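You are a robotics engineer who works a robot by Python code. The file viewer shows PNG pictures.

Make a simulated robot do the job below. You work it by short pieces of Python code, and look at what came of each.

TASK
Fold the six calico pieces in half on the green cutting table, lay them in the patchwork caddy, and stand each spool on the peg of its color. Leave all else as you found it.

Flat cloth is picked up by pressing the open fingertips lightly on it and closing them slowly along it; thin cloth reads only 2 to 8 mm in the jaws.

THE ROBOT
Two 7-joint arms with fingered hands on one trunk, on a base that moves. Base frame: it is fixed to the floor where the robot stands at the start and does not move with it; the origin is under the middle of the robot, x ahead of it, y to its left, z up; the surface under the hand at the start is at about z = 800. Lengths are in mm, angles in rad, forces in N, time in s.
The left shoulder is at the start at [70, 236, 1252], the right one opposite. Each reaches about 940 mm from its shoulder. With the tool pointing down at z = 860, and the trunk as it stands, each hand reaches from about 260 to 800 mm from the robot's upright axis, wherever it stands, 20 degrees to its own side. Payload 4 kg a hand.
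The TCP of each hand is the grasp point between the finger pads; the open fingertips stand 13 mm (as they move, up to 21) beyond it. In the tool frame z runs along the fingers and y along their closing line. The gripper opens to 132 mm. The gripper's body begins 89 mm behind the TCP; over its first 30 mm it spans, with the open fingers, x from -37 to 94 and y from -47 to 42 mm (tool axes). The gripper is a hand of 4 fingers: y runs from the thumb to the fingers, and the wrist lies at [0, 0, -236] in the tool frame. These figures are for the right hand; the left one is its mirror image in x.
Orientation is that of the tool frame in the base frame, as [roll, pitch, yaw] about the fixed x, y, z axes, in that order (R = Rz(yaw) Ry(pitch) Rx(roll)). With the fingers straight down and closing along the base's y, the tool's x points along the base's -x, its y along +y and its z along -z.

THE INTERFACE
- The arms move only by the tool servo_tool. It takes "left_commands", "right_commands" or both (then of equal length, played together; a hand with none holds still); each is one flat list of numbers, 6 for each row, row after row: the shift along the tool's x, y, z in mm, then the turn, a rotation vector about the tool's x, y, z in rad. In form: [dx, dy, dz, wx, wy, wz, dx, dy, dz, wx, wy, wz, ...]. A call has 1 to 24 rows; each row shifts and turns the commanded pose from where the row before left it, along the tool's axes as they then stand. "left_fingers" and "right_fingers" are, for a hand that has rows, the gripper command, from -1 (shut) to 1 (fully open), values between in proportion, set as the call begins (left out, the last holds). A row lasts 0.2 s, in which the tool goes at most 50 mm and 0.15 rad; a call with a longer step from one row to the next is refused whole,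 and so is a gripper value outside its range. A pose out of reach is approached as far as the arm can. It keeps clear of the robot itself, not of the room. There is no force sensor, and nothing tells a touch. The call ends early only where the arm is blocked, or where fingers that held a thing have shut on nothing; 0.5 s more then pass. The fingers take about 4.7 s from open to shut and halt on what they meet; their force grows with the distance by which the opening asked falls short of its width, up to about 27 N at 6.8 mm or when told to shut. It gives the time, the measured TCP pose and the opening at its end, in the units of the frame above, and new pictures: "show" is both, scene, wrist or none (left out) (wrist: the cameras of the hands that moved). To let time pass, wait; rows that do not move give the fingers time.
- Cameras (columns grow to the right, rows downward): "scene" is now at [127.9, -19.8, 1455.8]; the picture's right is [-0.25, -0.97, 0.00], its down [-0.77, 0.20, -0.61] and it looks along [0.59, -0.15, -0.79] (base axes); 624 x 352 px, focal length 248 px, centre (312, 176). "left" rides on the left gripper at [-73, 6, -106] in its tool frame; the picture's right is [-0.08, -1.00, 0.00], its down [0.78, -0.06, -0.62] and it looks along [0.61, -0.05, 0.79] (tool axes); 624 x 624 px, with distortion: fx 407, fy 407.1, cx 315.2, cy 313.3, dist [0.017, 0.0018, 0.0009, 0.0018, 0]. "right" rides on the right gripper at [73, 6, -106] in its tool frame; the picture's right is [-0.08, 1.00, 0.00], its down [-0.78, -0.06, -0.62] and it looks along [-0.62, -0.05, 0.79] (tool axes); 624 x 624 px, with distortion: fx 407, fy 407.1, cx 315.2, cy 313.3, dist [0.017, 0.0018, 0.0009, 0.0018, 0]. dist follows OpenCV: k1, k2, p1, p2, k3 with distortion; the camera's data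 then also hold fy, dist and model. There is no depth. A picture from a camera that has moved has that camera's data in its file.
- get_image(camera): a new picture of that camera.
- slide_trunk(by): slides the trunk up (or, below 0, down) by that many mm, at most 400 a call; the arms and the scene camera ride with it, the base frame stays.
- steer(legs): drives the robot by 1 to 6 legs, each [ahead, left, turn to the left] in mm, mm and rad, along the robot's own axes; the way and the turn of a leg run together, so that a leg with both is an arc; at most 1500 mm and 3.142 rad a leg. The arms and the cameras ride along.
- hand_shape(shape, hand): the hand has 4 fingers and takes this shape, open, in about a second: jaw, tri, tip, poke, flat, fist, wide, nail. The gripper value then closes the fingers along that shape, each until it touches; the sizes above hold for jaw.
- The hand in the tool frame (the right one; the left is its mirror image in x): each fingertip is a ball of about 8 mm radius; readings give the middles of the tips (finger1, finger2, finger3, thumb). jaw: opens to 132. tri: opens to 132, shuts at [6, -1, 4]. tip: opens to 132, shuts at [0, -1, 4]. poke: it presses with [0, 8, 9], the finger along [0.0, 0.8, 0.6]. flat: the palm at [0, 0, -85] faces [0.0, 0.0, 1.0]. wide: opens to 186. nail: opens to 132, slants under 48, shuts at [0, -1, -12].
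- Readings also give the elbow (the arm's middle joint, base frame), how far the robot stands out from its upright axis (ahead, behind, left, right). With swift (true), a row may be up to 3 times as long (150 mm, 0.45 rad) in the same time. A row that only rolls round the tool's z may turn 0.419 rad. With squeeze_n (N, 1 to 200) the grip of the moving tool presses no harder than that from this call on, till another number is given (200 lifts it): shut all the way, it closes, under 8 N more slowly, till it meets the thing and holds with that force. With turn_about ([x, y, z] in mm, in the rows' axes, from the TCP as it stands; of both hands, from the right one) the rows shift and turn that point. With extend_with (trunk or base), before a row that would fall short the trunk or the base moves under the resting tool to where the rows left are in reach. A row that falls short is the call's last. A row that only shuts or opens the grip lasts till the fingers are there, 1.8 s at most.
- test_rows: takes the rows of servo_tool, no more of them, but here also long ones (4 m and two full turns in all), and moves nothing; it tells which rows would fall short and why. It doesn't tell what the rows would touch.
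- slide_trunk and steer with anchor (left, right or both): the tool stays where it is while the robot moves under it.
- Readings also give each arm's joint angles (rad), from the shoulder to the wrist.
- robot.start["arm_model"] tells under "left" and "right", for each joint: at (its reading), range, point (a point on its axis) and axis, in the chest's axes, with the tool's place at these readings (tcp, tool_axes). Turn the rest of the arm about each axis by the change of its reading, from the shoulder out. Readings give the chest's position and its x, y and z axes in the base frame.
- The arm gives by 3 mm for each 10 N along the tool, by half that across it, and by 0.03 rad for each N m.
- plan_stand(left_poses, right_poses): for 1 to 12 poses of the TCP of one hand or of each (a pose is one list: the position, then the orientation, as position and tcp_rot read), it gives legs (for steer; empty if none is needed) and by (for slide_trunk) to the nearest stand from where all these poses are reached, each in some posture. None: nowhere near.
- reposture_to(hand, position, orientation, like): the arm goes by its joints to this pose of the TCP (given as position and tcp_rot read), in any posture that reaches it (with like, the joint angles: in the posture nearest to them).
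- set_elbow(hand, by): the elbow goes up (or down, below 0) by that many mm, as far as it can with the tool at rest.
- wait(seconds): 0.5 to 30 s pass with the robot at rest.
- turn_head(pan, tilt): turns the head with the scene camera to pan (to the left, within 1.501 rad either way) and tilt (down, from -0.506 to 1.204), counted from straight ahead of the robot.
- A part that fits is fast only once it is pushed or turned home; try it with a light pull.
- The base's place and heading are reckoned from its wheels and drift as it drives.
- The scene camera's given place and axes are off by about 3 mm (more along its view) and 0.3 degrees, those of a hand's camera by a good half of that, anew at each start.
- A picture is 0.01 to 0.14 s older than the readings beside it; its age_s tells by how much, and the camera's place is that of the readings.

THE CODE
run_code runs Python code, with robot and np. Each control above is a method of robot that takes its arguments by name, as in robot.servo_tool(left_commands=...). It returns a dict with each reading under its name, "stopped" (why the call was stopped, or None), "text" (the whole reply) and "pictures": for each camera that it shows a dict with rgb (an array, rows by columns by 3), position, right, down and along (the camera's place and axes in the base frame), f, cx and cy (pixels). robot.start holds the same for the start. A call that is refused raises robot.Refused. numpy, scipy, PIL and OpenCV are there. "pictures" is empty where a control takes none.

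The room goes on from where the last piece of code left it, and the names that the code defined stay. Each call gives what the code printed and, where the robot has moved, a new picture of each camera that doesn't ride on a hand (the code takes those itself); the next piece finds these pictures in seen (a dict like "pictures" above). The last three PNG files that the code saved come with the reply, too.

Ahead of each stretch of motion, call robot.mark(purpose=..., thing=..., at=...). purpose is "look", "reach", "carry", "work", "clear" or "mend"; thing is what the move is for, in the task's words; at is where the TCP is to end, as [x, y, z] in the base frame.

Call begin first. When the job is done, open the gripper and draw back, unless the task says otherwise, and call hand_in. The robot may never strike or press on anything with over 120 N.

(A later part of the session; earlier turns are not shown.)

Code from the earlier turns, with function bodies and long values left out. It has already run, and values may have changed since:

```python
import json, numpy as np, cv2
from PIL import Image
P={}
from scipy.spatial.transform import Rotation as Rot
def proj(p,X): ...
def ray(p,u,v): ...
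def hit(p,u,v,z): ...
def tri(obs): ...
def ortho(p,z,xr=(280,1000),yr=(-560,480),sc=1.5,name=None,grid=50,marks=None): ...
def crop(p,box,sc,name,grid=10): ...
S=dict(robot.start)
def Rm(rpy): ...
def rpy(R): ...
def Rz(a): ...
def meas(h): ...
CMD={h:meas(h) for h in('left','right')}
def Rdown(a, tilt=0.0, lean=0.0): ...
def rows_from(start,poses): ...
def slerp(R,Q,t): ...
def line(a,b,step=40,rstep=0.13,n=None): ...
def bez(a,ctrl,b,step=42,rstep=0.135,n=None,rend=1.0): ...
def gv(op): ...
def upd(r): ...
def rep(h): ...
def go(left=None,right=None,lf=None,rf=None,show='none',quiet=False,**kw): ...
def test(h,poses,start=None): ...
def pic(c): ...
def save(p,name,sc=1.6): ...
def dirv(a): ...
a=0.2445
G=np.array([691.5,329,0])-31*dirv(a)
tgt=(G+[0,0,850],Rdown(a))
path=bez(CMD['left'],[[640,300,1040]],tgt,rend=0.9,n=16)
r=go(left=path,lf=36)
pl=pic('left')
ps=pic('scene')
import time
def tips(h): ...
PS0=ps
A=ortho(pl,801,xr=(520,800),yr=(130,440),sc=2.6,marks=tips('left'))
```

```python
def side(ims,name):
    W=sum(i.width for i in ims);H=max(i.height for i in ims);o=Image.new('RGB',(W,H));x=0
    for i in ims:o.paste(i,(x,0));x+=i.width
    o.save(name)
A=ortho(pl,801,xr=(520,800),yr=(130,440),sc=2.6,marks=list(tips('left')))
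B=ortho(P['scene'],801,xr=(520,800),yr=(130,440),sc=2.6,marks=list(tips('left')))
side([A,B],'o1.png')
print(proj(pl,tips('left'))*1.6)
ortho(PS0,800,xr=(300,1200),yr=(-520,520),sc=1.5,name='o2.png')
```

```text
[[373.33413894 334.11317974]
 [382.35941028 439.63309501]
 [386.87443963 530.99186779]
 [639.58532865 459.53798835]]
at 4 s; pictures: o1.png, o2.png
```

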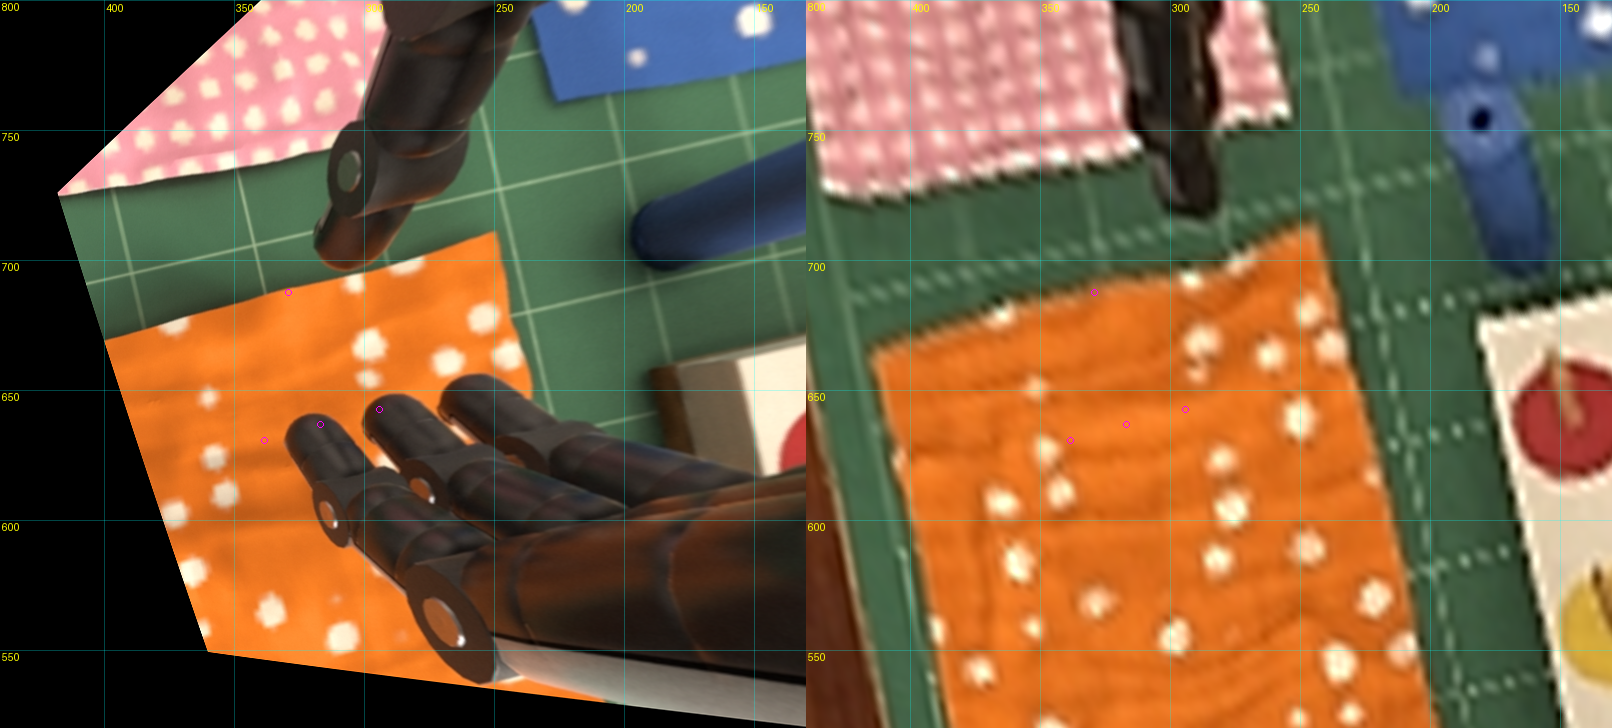

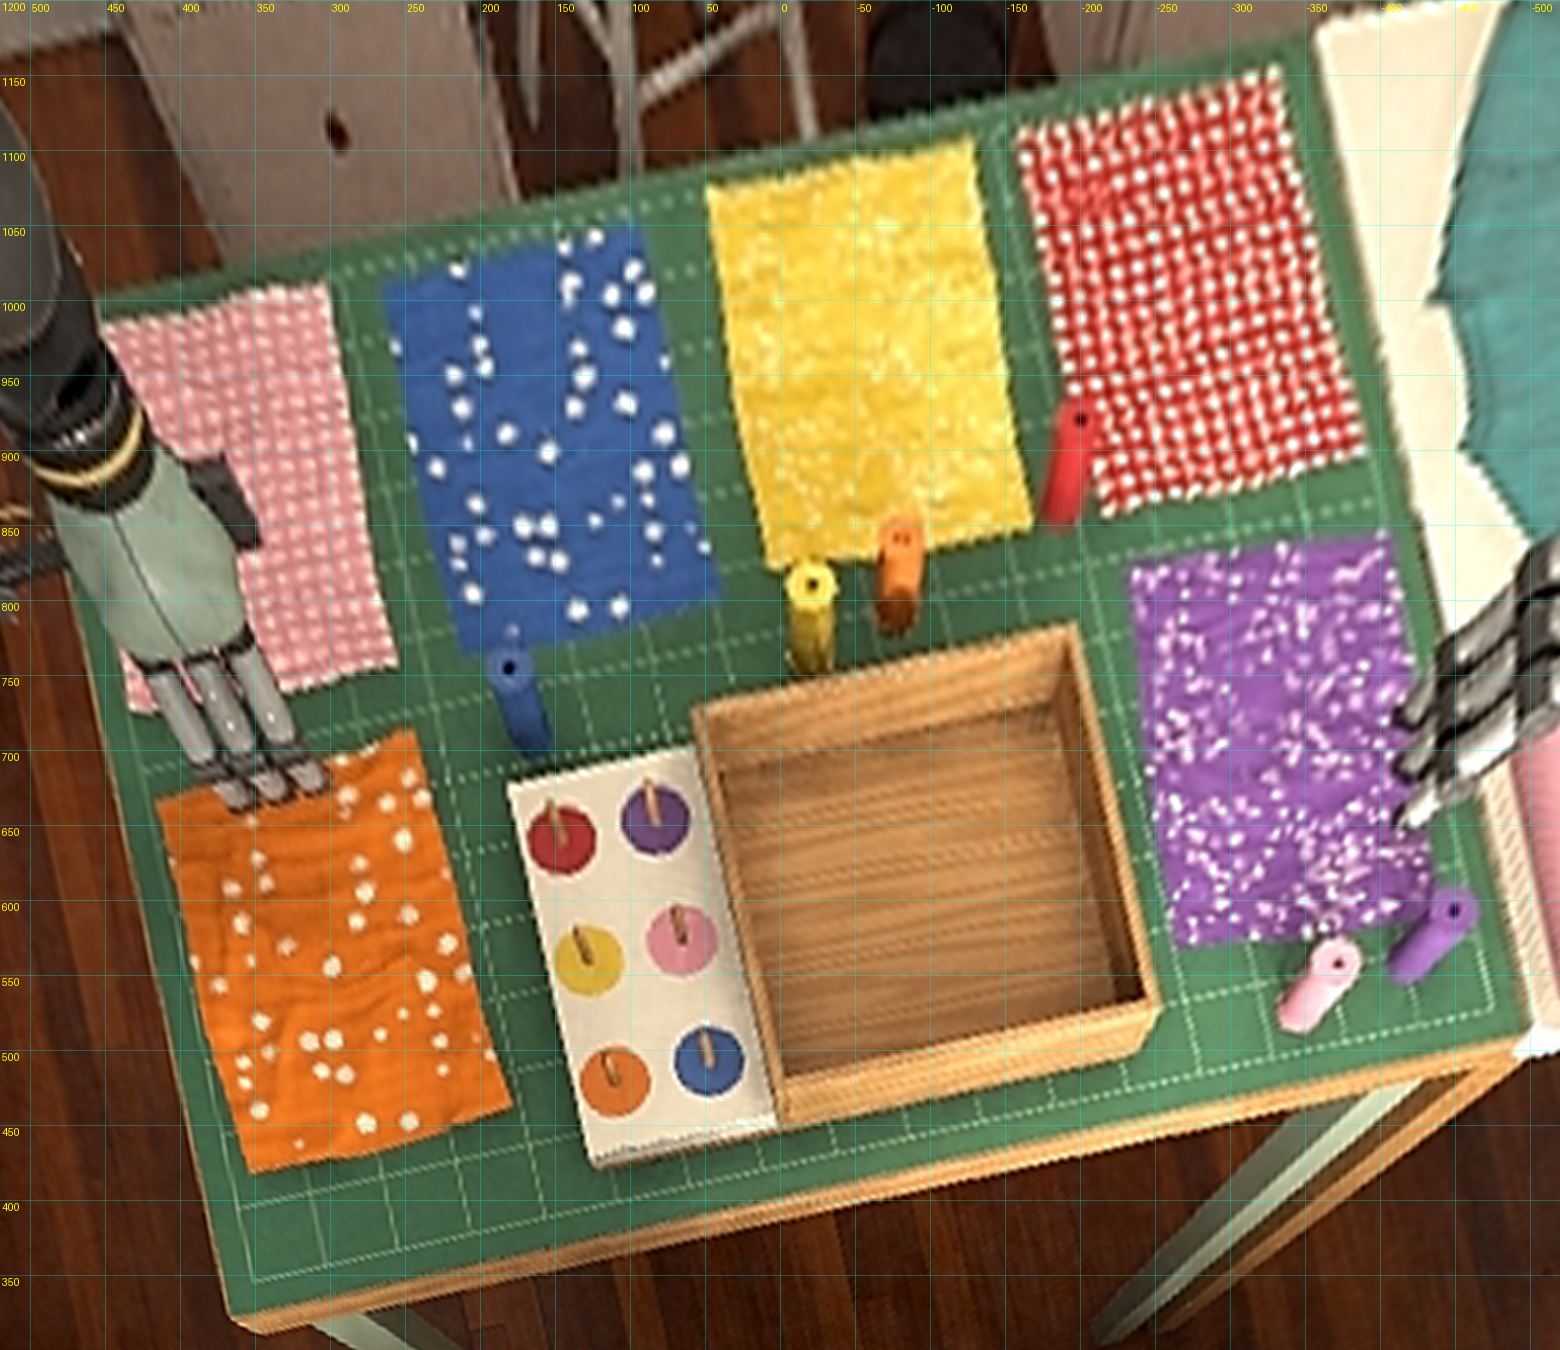

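```python
from scipy.optimize import least_squares, minimize
from scipy import ndimage as ndi
def rays(p,u,v):
    x=(u-p['cx'])/p['f']; y=(v-p['cy'])/p.get('fy',p['f'])
    if p.get('dist') is not None:
        k1,k2,p1,p2,k3=p['dist']; x0,y0=x,y
        for _ in range(8):
            r2=x*x+y*y; f=1+k1*r2+k2*r2**2+k3*r2**3
            x=(x0-2*p1*x*y-p2*(r2+2*x*x))/f; y=(y0-p1*(r2+2*y*y)-2*p2*x*y)/f
    return x[:,None]*p['right']+y[:,None]*p['down']+p['along']
def gridpts(p,maxd=900):
    rgb=p['rgb'].astype(np.float32); med=cv2.medianBlur(p['rgb'],7).astype(np.float32)
    green=(med[...,1]>med[...,0]*1.12)&(med[...,1]>med[...,2]*1.12)&(med[...,1]>35)&(med[...,1]<165)
    green=ndi.binary_erosion(green,iterations=2)
    d=cv2.GaussianBlur(rgb.mean(2),(0,0),0.7)-med.mean(2)
    m=green&(d>9)
    v,u=np.nonzero(m); w=d[m]
    D=rays(p,u+.5,v+.5); t=(800-p['position'][2])/D[:,2]; ok=(t>0)&(t*np.linalg.norm(D,axis=1)<maxd)
    return D[ok],w[ok],m
def gridfit(p,th0=0.211,maxd=900,zs=np.arange(788,812,1.),verbose=True):
    D,w,m=gridpts(p,maxd); C=p['position']; best=None
    def sc(z,th):
        X=C+D*((z-C[2])/D[:,2])[:,None]; u=X[:,0]*np.cos(th)+X[:,1]*np.sin(th); v=-X[:,0]*np.sin(th)+X[:,1]*np.cos(th)
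        return u,v
    for z in zs:
        for th in th0+np.arange(-0.03,0.031,0.005):
            u,v=sc(z,th); a=(w*np.exp(2j*np.pi*u/50)).sum(); b=(w*np.exp(2j*np.pi*v/50)).sum()
            s=abs(a)+abs(b)
            if best is None or s>best[0]: best=(s,z,th,np.angle(a)*50/2/np.pi,np.angle(b)*50/2/np.pi)
    def res(x):
        u,v=sc(x[0],x[1]); du=(u-x[2]+25)%50-25; dv=(v-x[3]+25)%50-25
        return np.where(abs(du)<abs(dv),du,dv)*np.sqrt(w/w.mean())
    o=least_squares(res,best[1:],loss='cauchy',f_scale=0.8,x_scale=[1,0.002,1,1])
    if verbose: print('n',len(w),'z,th,u0,v0',o.x.round(4),'med res',np.median(abs(o.fun)).round(2))
    return o.x
for p in (P['scene'],PS0,P['left'],P['right'],pl): gridfit(p,maxd=1000 if p['f']<300 else 450)
```

```text
n 1242 z,th,u0,v0 [7.959464e+02 2.160000e-01 1.463060e+01 2.043800e+01] med res 0.92
n 1267 z,th,u0,v0 [7.961583e+02 2.162000e-01 1.450010e+01 2.033750e+01] med res 0.95
n 2285 z,th,u0,v0 [7.979876e+02 2.168000e-01 1.345000e+01 2.120060e+01] med res 0.53
n 3976 z,th,u0,v0 [ 7.984738e+02  2.053000e-01  1.798200e+01 -2.232330e+01] med res 0.56
n 3260 z,th,u0,v0 [7.96229e+02 2.24700e-01 1.57822e+01 2.43900e+01] med res 0.37
at 4 s; pictures: none, as the robot has not moved
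```

```python
np.set_printoptions(suppress=True,precision=3,linewidth=160)
G=np.array([655.8,326.5,0])
R=Rdown(a)
robot.mark(purpose='reach',thing='orange calico piece',at=[655.8,326.5,810.])
path=[(G+[0,0,z],R) for z in (832,820,814,811,810)]
r=go(left=path)
pl=pic('left'); save(pl,'left.png'); gridfit(pl,maxd=400)
print(tips('left'))
```

```text
left t 5.6 pos [655.  327.  812.2] err [-0.8  0.5  2.2] roterr [ 0.004  0.003 -0.004] open 35.8 stopped None
   tips [[-23.0, 25.3, 5.5], [-0.7, 24.5, 5.3], [23.0, 24.3, 4.7], [-0.4, -27.7, 4.5]] q [1.587, 0.487, -2.157, 0.965, -1.084, 0.326, -0.775]
n 2861 z,th,u0,v0 [796.015   0.226  15.945 -25.801] med res 0.29
[[624.931 343.322 806.832]
 [631.027 321.856 806.942]
 [636.874 298.885 807.447]
 [681.794 334.01  807.658]]
at 6 s; pictures: scene, left.png
```

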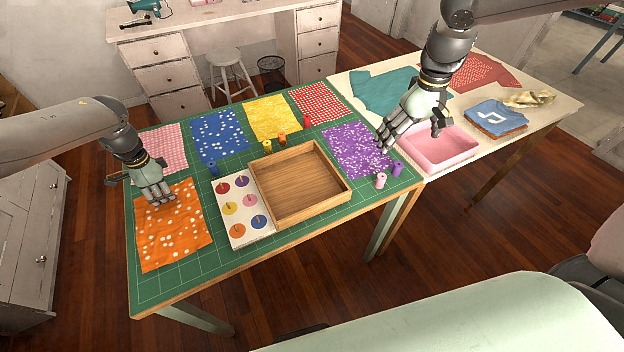

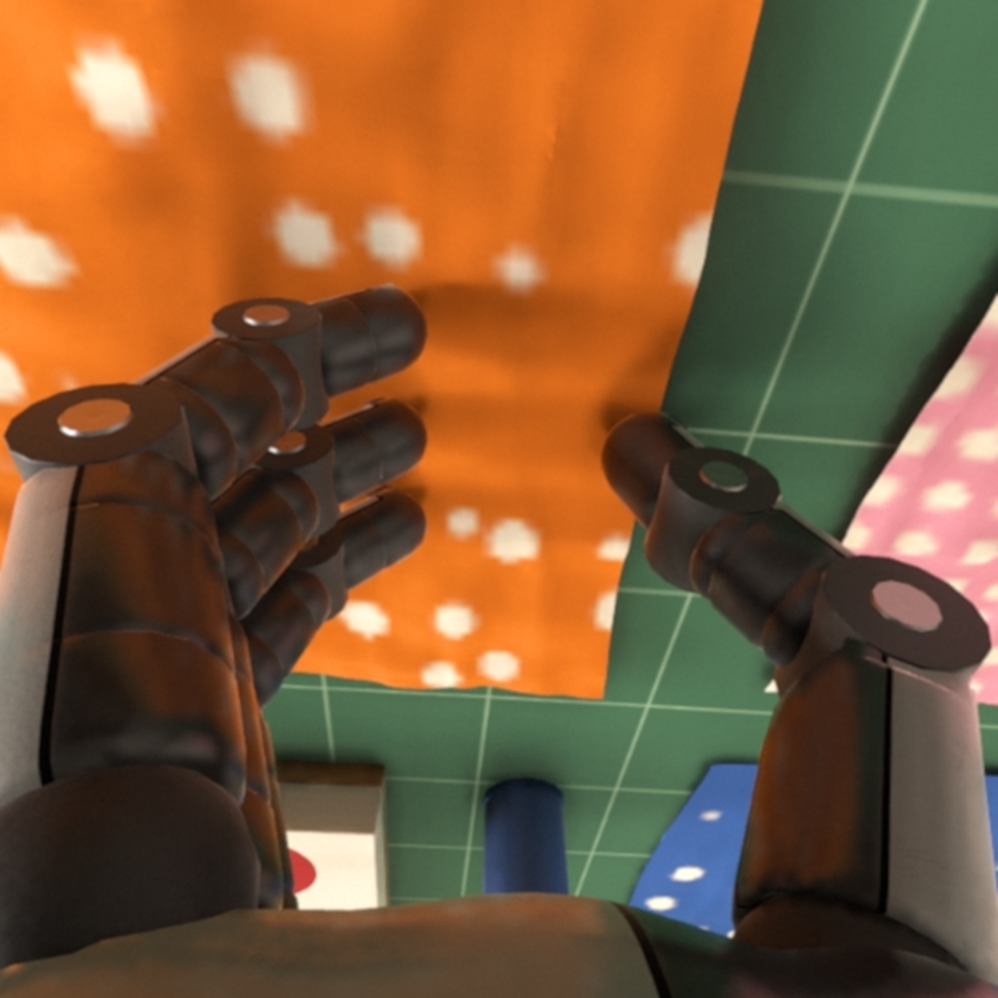

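```python
robot.mark(purpose='work',thing='orange calico piece',at=[655.8,326.5,810.])
r=go(left=[CMD['left']],lf=0)
pl=pic('left'); save(pl,'left.png')
print(tips('left'))
```

```text
left t 8.3 pos [656.6 328.1 813.6] err [0.8 1.6 3.6] roterr [ 0.003 -0.001 -0.002] open 0.0 stopped None
   tips [[-23.0, 6.0, 0.0], [0.5, 8.0, 7.1], [22.7, -2.1, 0.4], [-0.3, -1.8, 0.6]] q [1.588, 0.485, -2.157, 0.958, -1.086, 0.328, -0.777]
[[645.246 348.983 813.659]
 [648.961 325.715 806.486]
 [664.096 306.572 813.135]
 [658.276 328.826 813.004]]
at 8 s; pictures: scene, left.png
```

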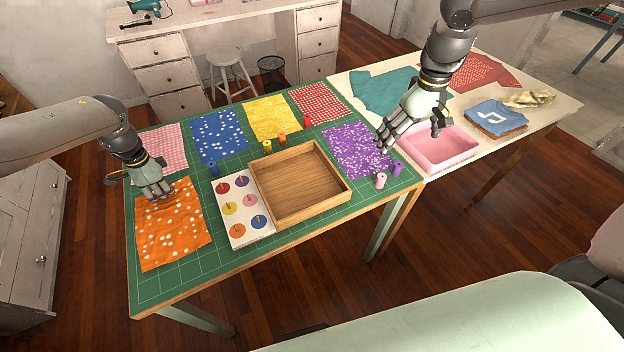

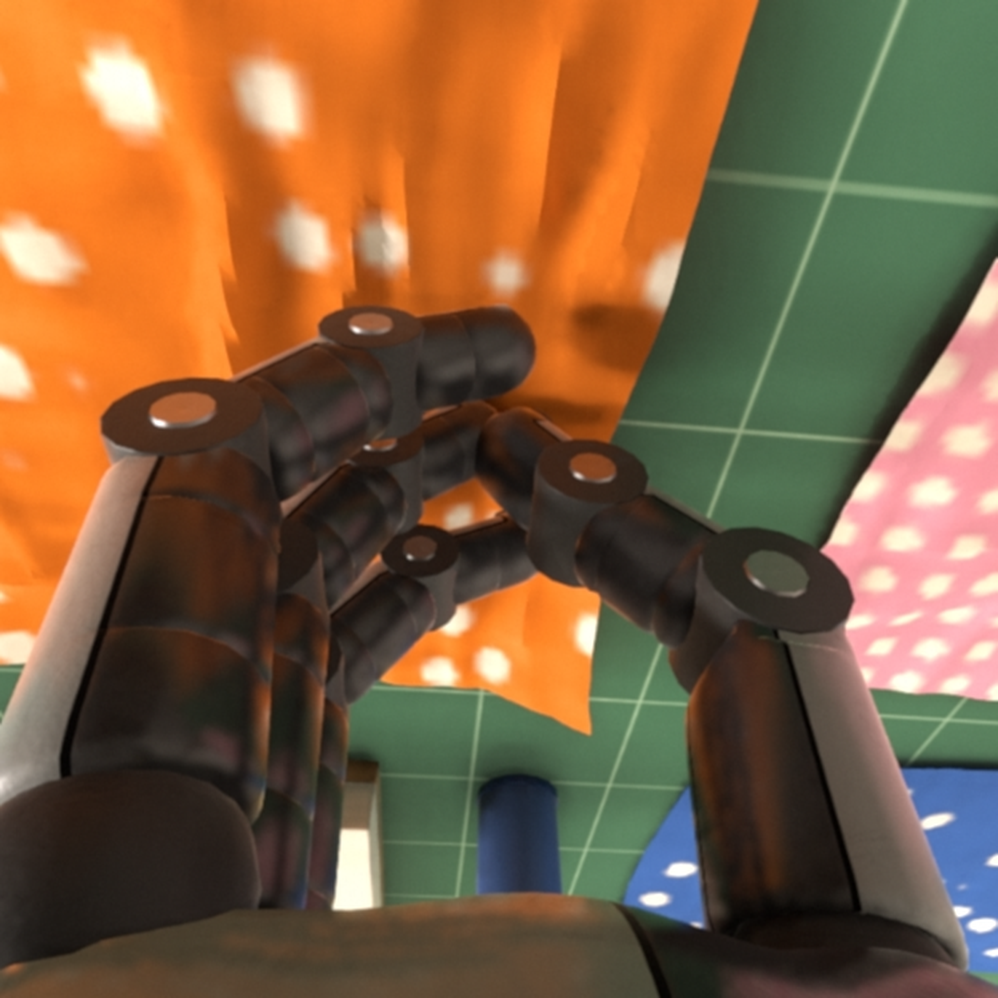

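```python
robot.mark(purpose='work',thing='orange calico piece',at=[655.8,326.5,828.])
r=go(left=[(G+[0,0,z],R) for z in (818,828)])
pl2=pic('left'); save(pl2,'left.png')
ps=pic('scene'); crop(ps,(100,130,240,290),6,'scene.png')
```

```text
left t 9.2 pos [654.8 327.5 828.8] err [-1.   1.   0.8] roterr [ 0.003  0.001 -0.004] open 0.0 stopped None
   tips [[-23.8, 4.6, 0.4], [-0.6, 11.2, 7.8], [24.0, -2.6, 0.9], [-0.5, 3.8, -0.9]] q [1.618, 0.503, -2.149, 0.995, -1.112, 0.323, -0.771]
at 9 s; pictures: scene, left.png, scene.png
```

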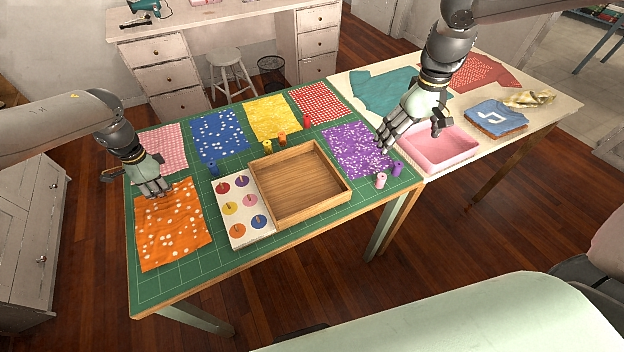

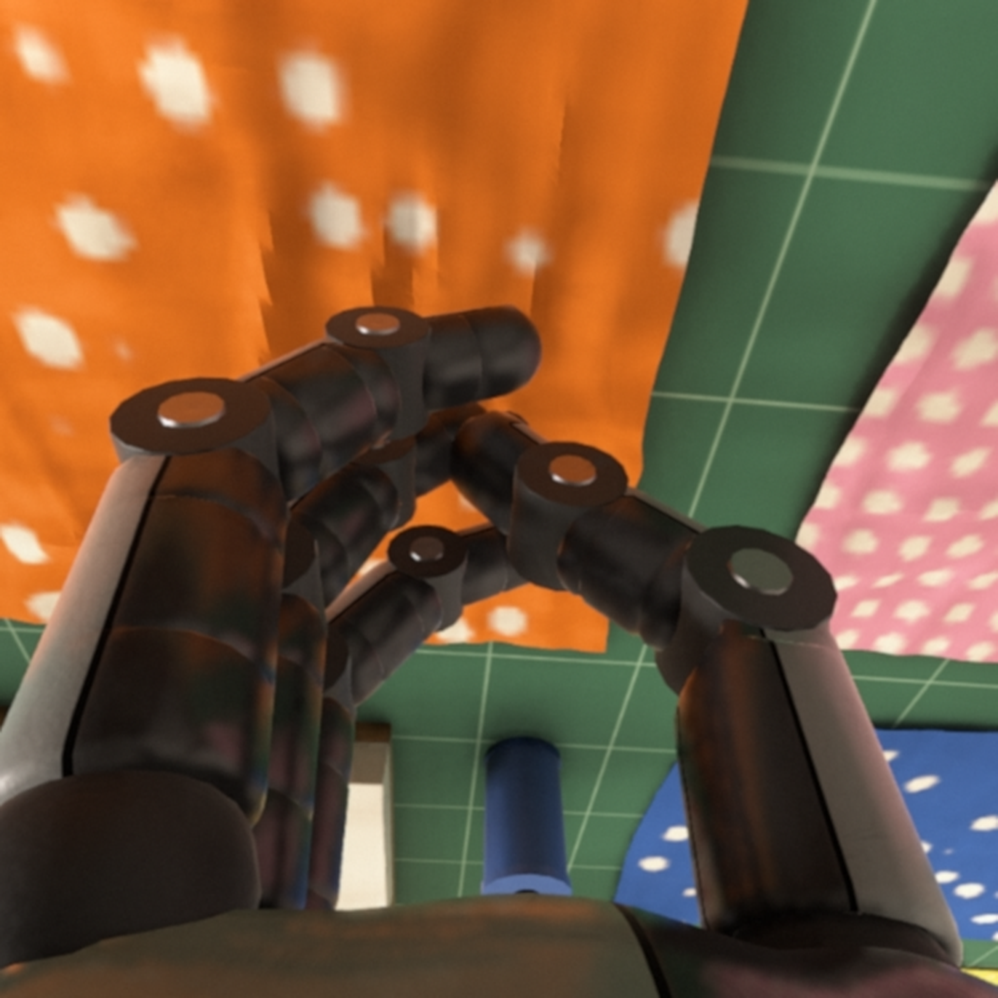

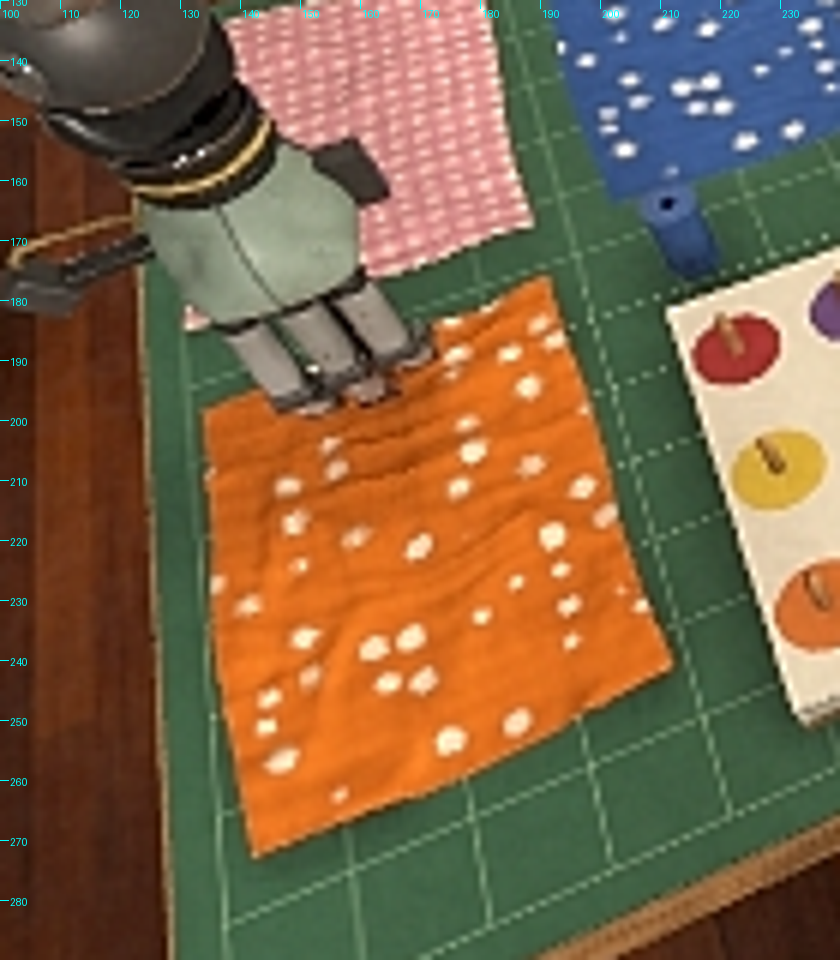

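```python
G2=G-24*dirv(a)
robot.mark(purpose='mend',thing='orange calico piece',at=[float(G2[0]),float(G2[1]),809.])
path=line(CMD['left'],(G2+[0,0,826],R),n=9)+[(G2+[0,0,z],R) for z in (822,818,814,811,809,809)]
r=go(left=path,lf=70)
ims=[pic('left')]
r=go(left=[CMD['left']],lf=55); ims.append(pic('left'))
def sheet(ps,name,sc=1.0,cols=2):
    I=[Image.fromarray(p['rgb']).resize((int(p['rgb'].shape[1]*sc),int(p['rgb'].shape[0]*sc)),Image.LANCZOS) for p in ps]
    w=max(i.width for i in I);h=max(i.height for i in I);o=Image.new('RGB',(w*cols,h*((len(I)+cols-1)//cols)))
    for k,i in enumerate(I): o.paste(i,(w*(k%cols),h*(k//cols)))
    o.save(name)
sheet(ims,'left.png',1.3)
```

```text
left t 12.3 pos [630.9 321.8 812.5] err [-1.6  1.1  3.5] roterr [ 0.002  0.002 -0.004] open 69.5 stopped None
   tips [[-22.5, 43.6, 5.0], [0.0, 42.3, 4.9], [23.1, 43.3, 4.7], [-1.1, -45.0, 4.3]] q [1.602, 0.565, -2.121, 1.126, -1.091, 0.244, -0.717]
left t 13.8 pos [629.7 321.3 811. ] err [-2.8  0.6  2. ] roterr [ 0.004  0.007 -0.004] open 36.5 stopped None
   tips [[-23.1, 24.0, 3.3], [-0.2, 26.2, 4.2], [22.9, 26.1, 3.6], [-0.2, -17.0, -1.2]] q [1.6, 0.564, -2.122, 1.126, -1.093, 0.243, -0.716]
at 14 s; pictures: scene, left.png
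```

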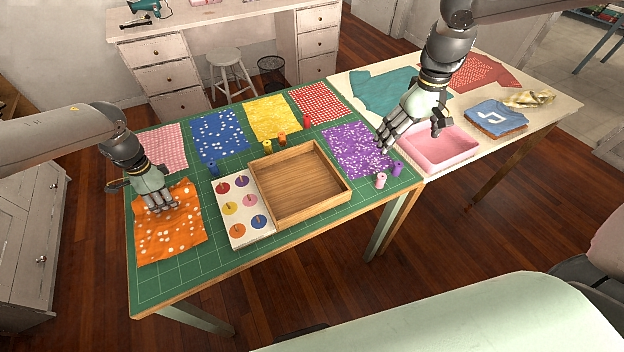

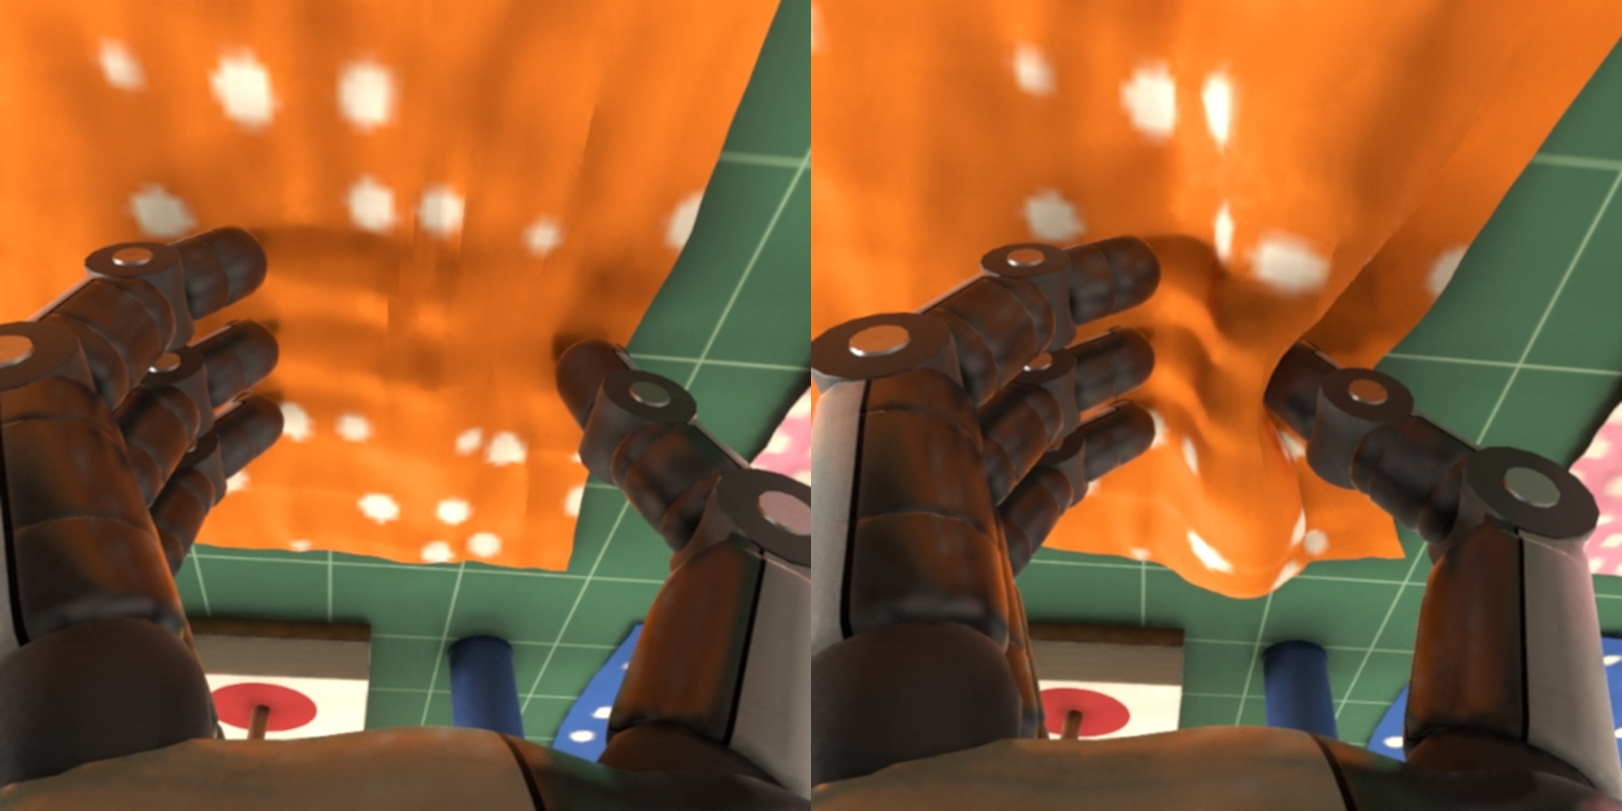

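```python
robot.mark(purpose='work',thing='orange calico piece',at=[float(G2[0]),float(G2[1]),809.])
r=go(left=[CMD['left']],lf=0,squeeze_n=10)
ims=[pic('left')]
sheet(ims,'left.png',1.6,1)
ps=pic('scene'); crop(ps,(100,130,240,290),6,'scene.png')
```

```text
left t 14.6 pos [629.8 321.4 812. ] err [-2.7  0.7  3. ] roterr [ 0.003  0.006 -0.004] open 25.5 stopped None
   tips [[-23.3, 17.8, 3.7], [-0.9, 24.3, 5.0], [22.9, 20.1, 3.8], [-0.7, -14.5, 1.0]] q [1.6, 0.562, -2.122, 1.122, -1.094, 0.246, -0.717]
at 15 s; pictures: scene, left.png, scene.png
```

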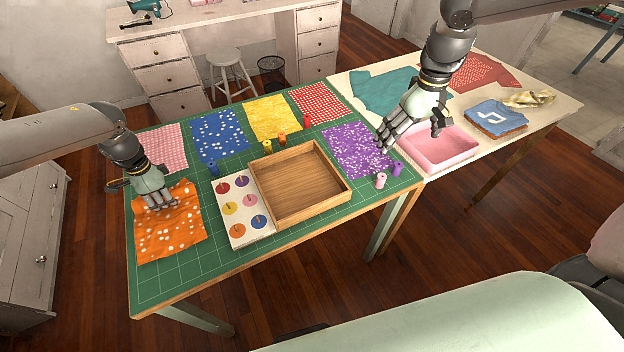

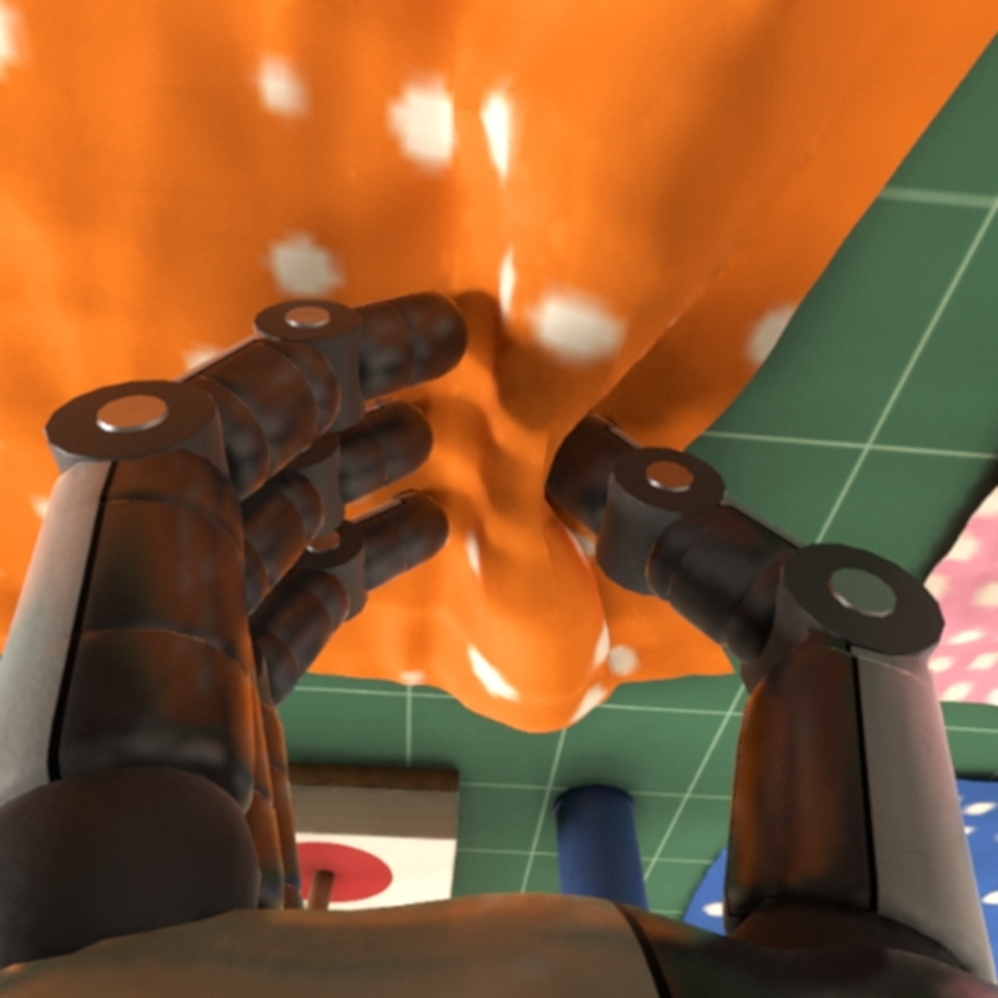

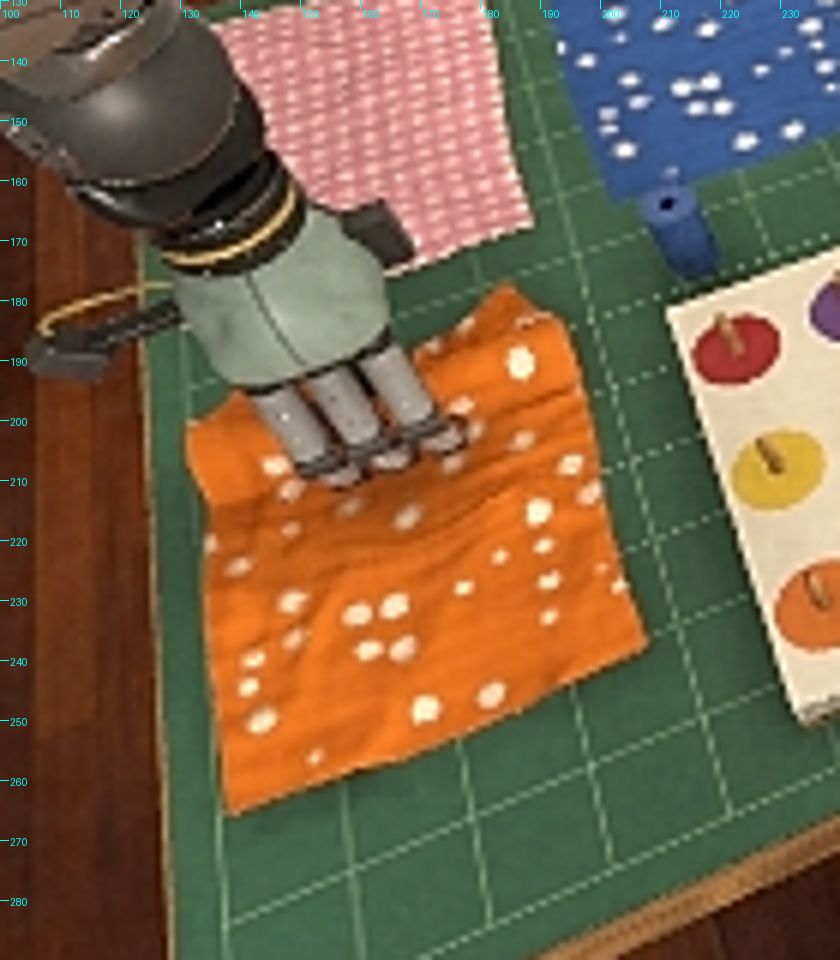

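```python
robot.mark(purpose='work',thing='orange calico piece',at=[float(G2[0]),float(G2[1]),813.])
r=go(left=[(G2+[0,0,z],R) for z in (811,812,812.5,813,813,813)],lf=0,squeeze_n=15)
ims=[pic('left')]
sheet(ims,'left.png',1.6,1)
```

```text
left t 16.6 pos [631.1 321.6 814.2] err [-1.4  0.9  1.2] roterr [ 0.004  0.002 -0.004] open 4.5 stopped None
   tips [[-23.6, 4.0, 2.0], [0.5, 13.5, 5.2], [22.8, 6.2, 2.4], [0.1, -3.2, -0.3]] q [1.607, 0.567, -2.119, 1.134, -1.094, 0.239, -0.714]
at 17 s; pictures: scene, left.png
```

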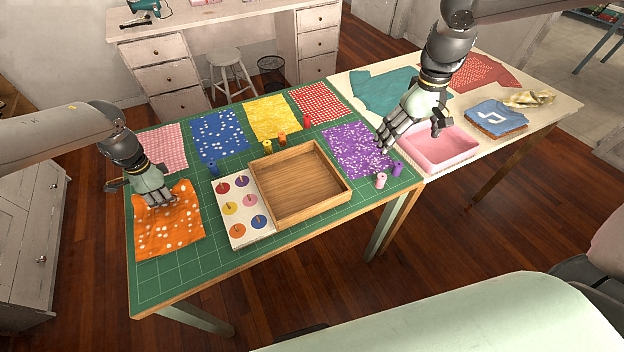

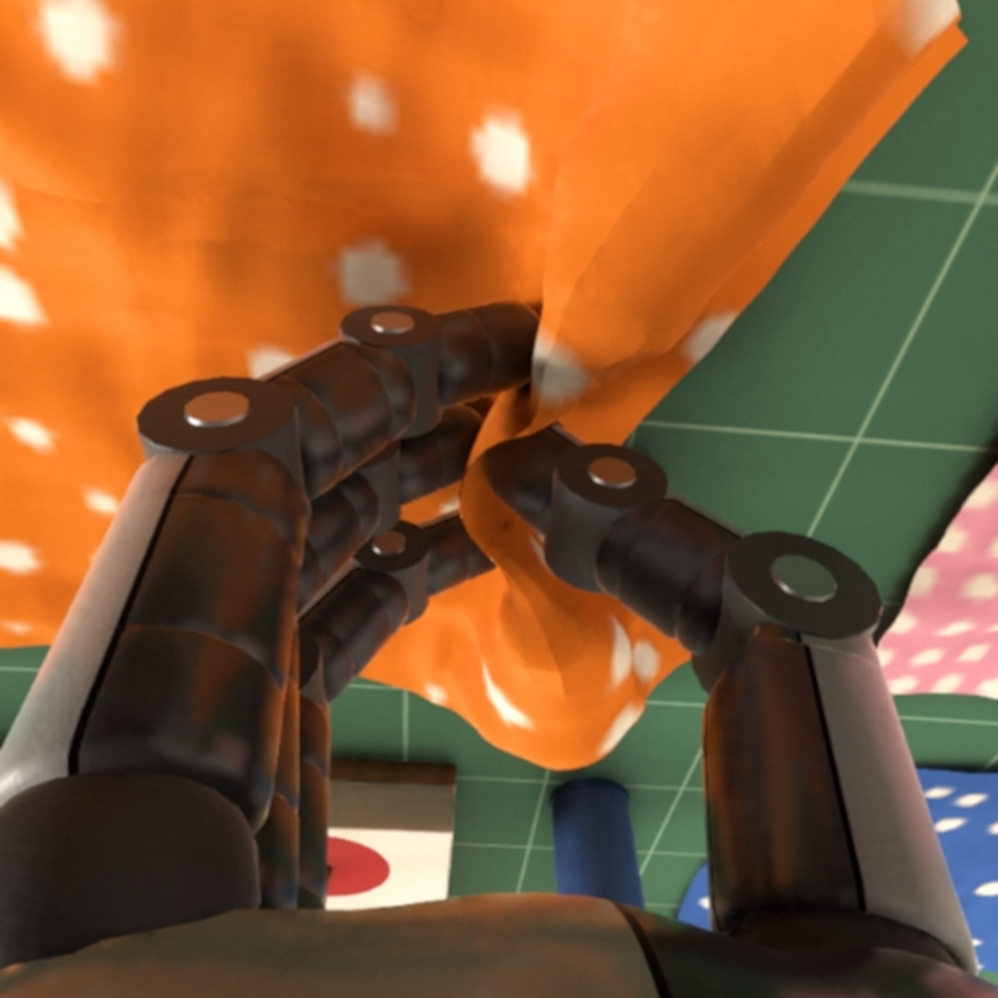

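```python
ps=pic('scene')
ortho(ps,799,xr=(380,760),yr=(130,470),sc=2.8,name='o1.png',marks=list(tips('left')))
```

```text
at 17 s; pictures: o1.png
```

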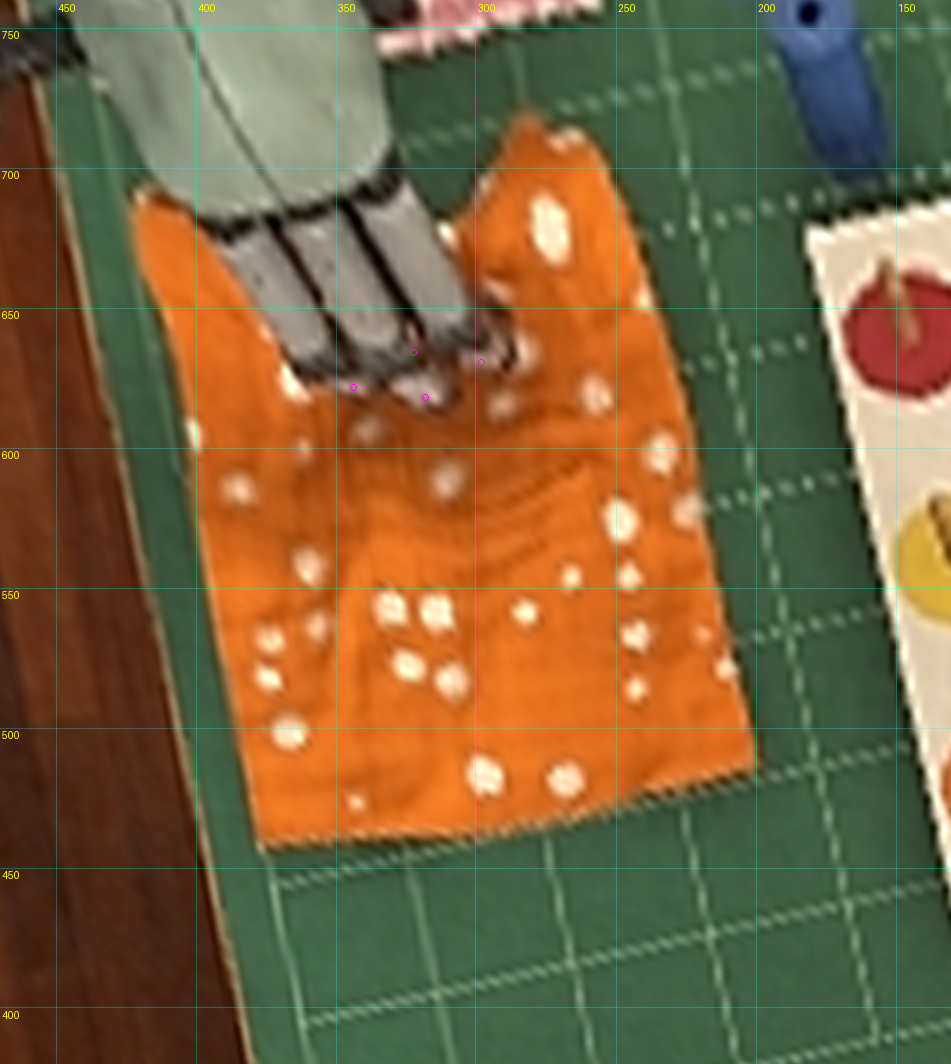

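```python
N0=np.array([468,292,0.]); ax=0.175
def sp(s,z,N=None,al=None): 
    N=N0 if N is None else N; al=ax if al is None else al
    return N+s*dirv(al)+[0,0,z]
end=(sp(105,875),Rdown(ax,0.25))
robot.mark(purpose='work',thing='orange calico piece',at=[float(x) for x in sp(70,830)])
path=bez(CMD['left'],[sp(163,870)],end,n=8)
r=go(left=path)
pl=pic('left'); save(pl,'left.png')
ps=pic('scene'); crop(ps,(80,130,240,290),6,'scene.png')
```

```text
left t 19.5 pos [569.7 311.5 876.1] err [-1.7  1.2  1.1] roterr [-0.002  0.002 -0.002] open 0.0 stopped None
   tips [[-23.6, -0.3, 2.9], [-0.3, 13.5, 6.4], [23.1, 1.4, 2.4], [0.3, -1.9, -0.3]] q [1.784, 0.885, -2.098, 1.806, -1.066, -0.171, -0.51]
at 20 s; pictures: scene, left.png, scene.png
```

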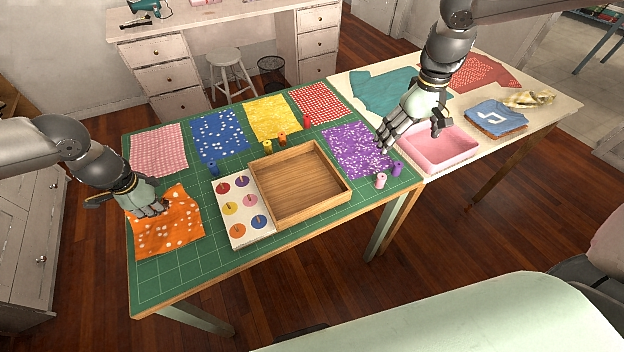

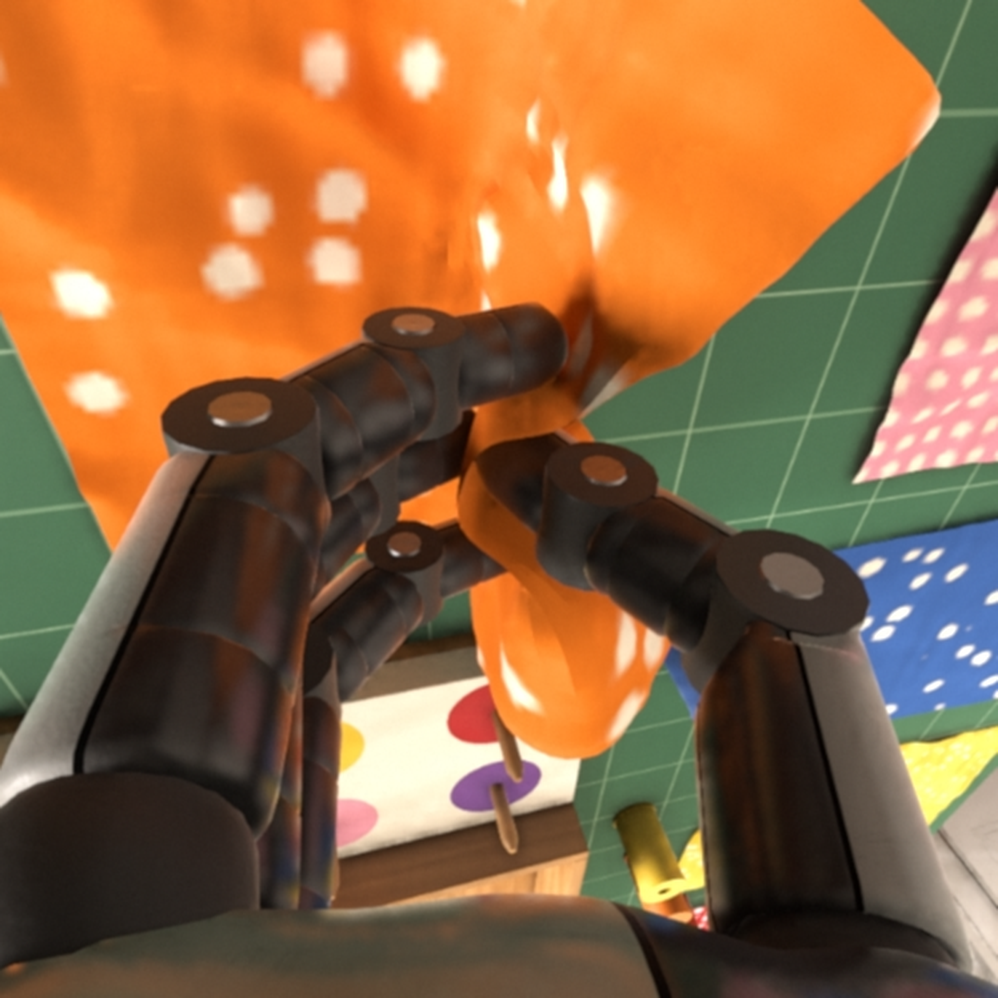

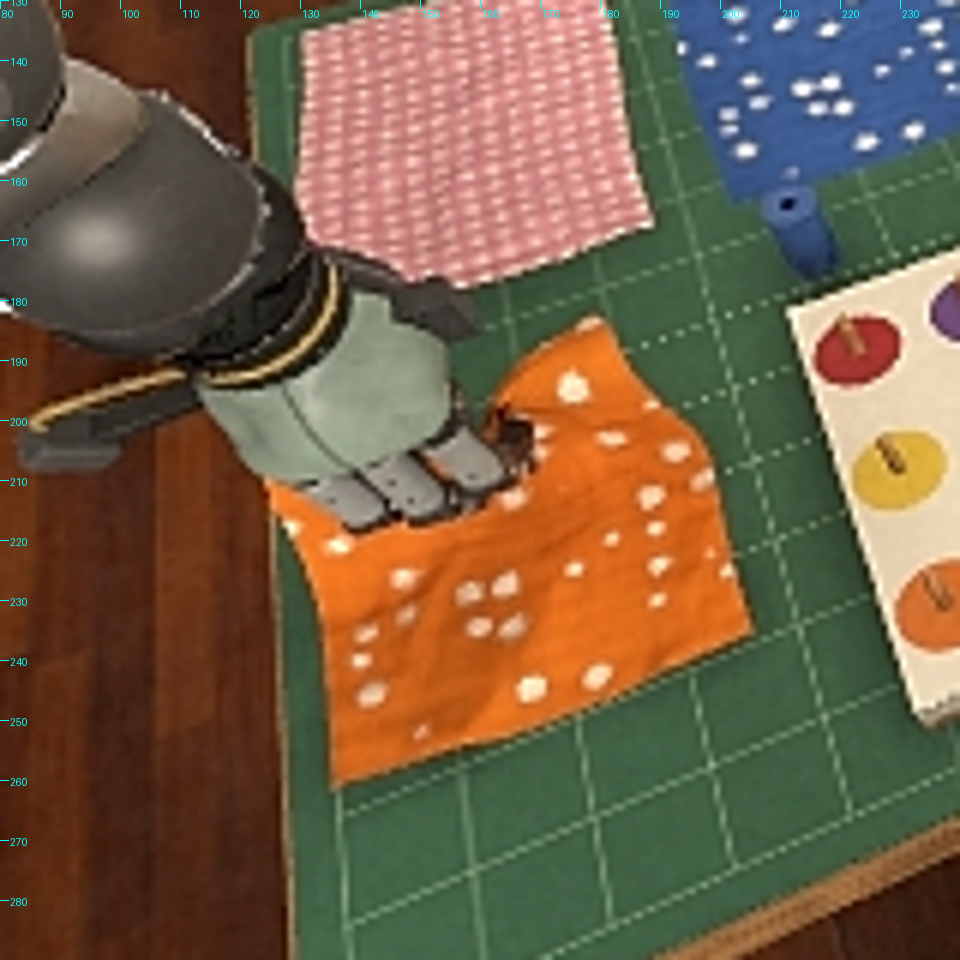

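```python
robot.mark(purpose='mend',thing='orange calico piece',at=[float(x) for x in sp(160,812)])
path=bez(CMD['left'],[sp(160,870)],(sp(160,816),Rdown(ax)),n=7)+[(sp(160,811.5),Rdown(ax))]
r=go(left=path)
r=go(left=[CMD['left']],lf=76)
pl=pic('left'); save(pl,'left.png')
ps=pic('scene'); ortho(ps,799,xr=(380,760),yr=(130,470),sc=2.8,name='o1.png',marks=list(tips('left')))
```

```text
left t 22.1 pos [623.9 321.2 814.3] err [-1.7  1.3  2.8] roterr [-0.001  0.004 -0.002] open 0.0 stopped None
   tips [[-22.6, -1.5, 1.8], [0.6, 13.9, 6.7], [23.1, 0.3, 1.7], [-0.5, -1.5, 0.1]] q [1.609, 0.585, -2.119, 1.168, -1.093, 0.229, -0.77]
left t 23.6 pos [624.  321.  812.6] err [-1.6  1.1  1.1] roterr [ 0.001  0.004 -0.002] open 79.8 stopped None
   tips [[-22.9, 47.2, 5.1], [0.1, 45.9, 5.1], [23.0, 47.5, 4.5], [-0.3, -46.5, 4.8]] q [1.607, 0.586, -2.119, 1.169, -1.091, 0.227, -0.768]
at 24 s; pictures: scene, left.png, o1.png
```

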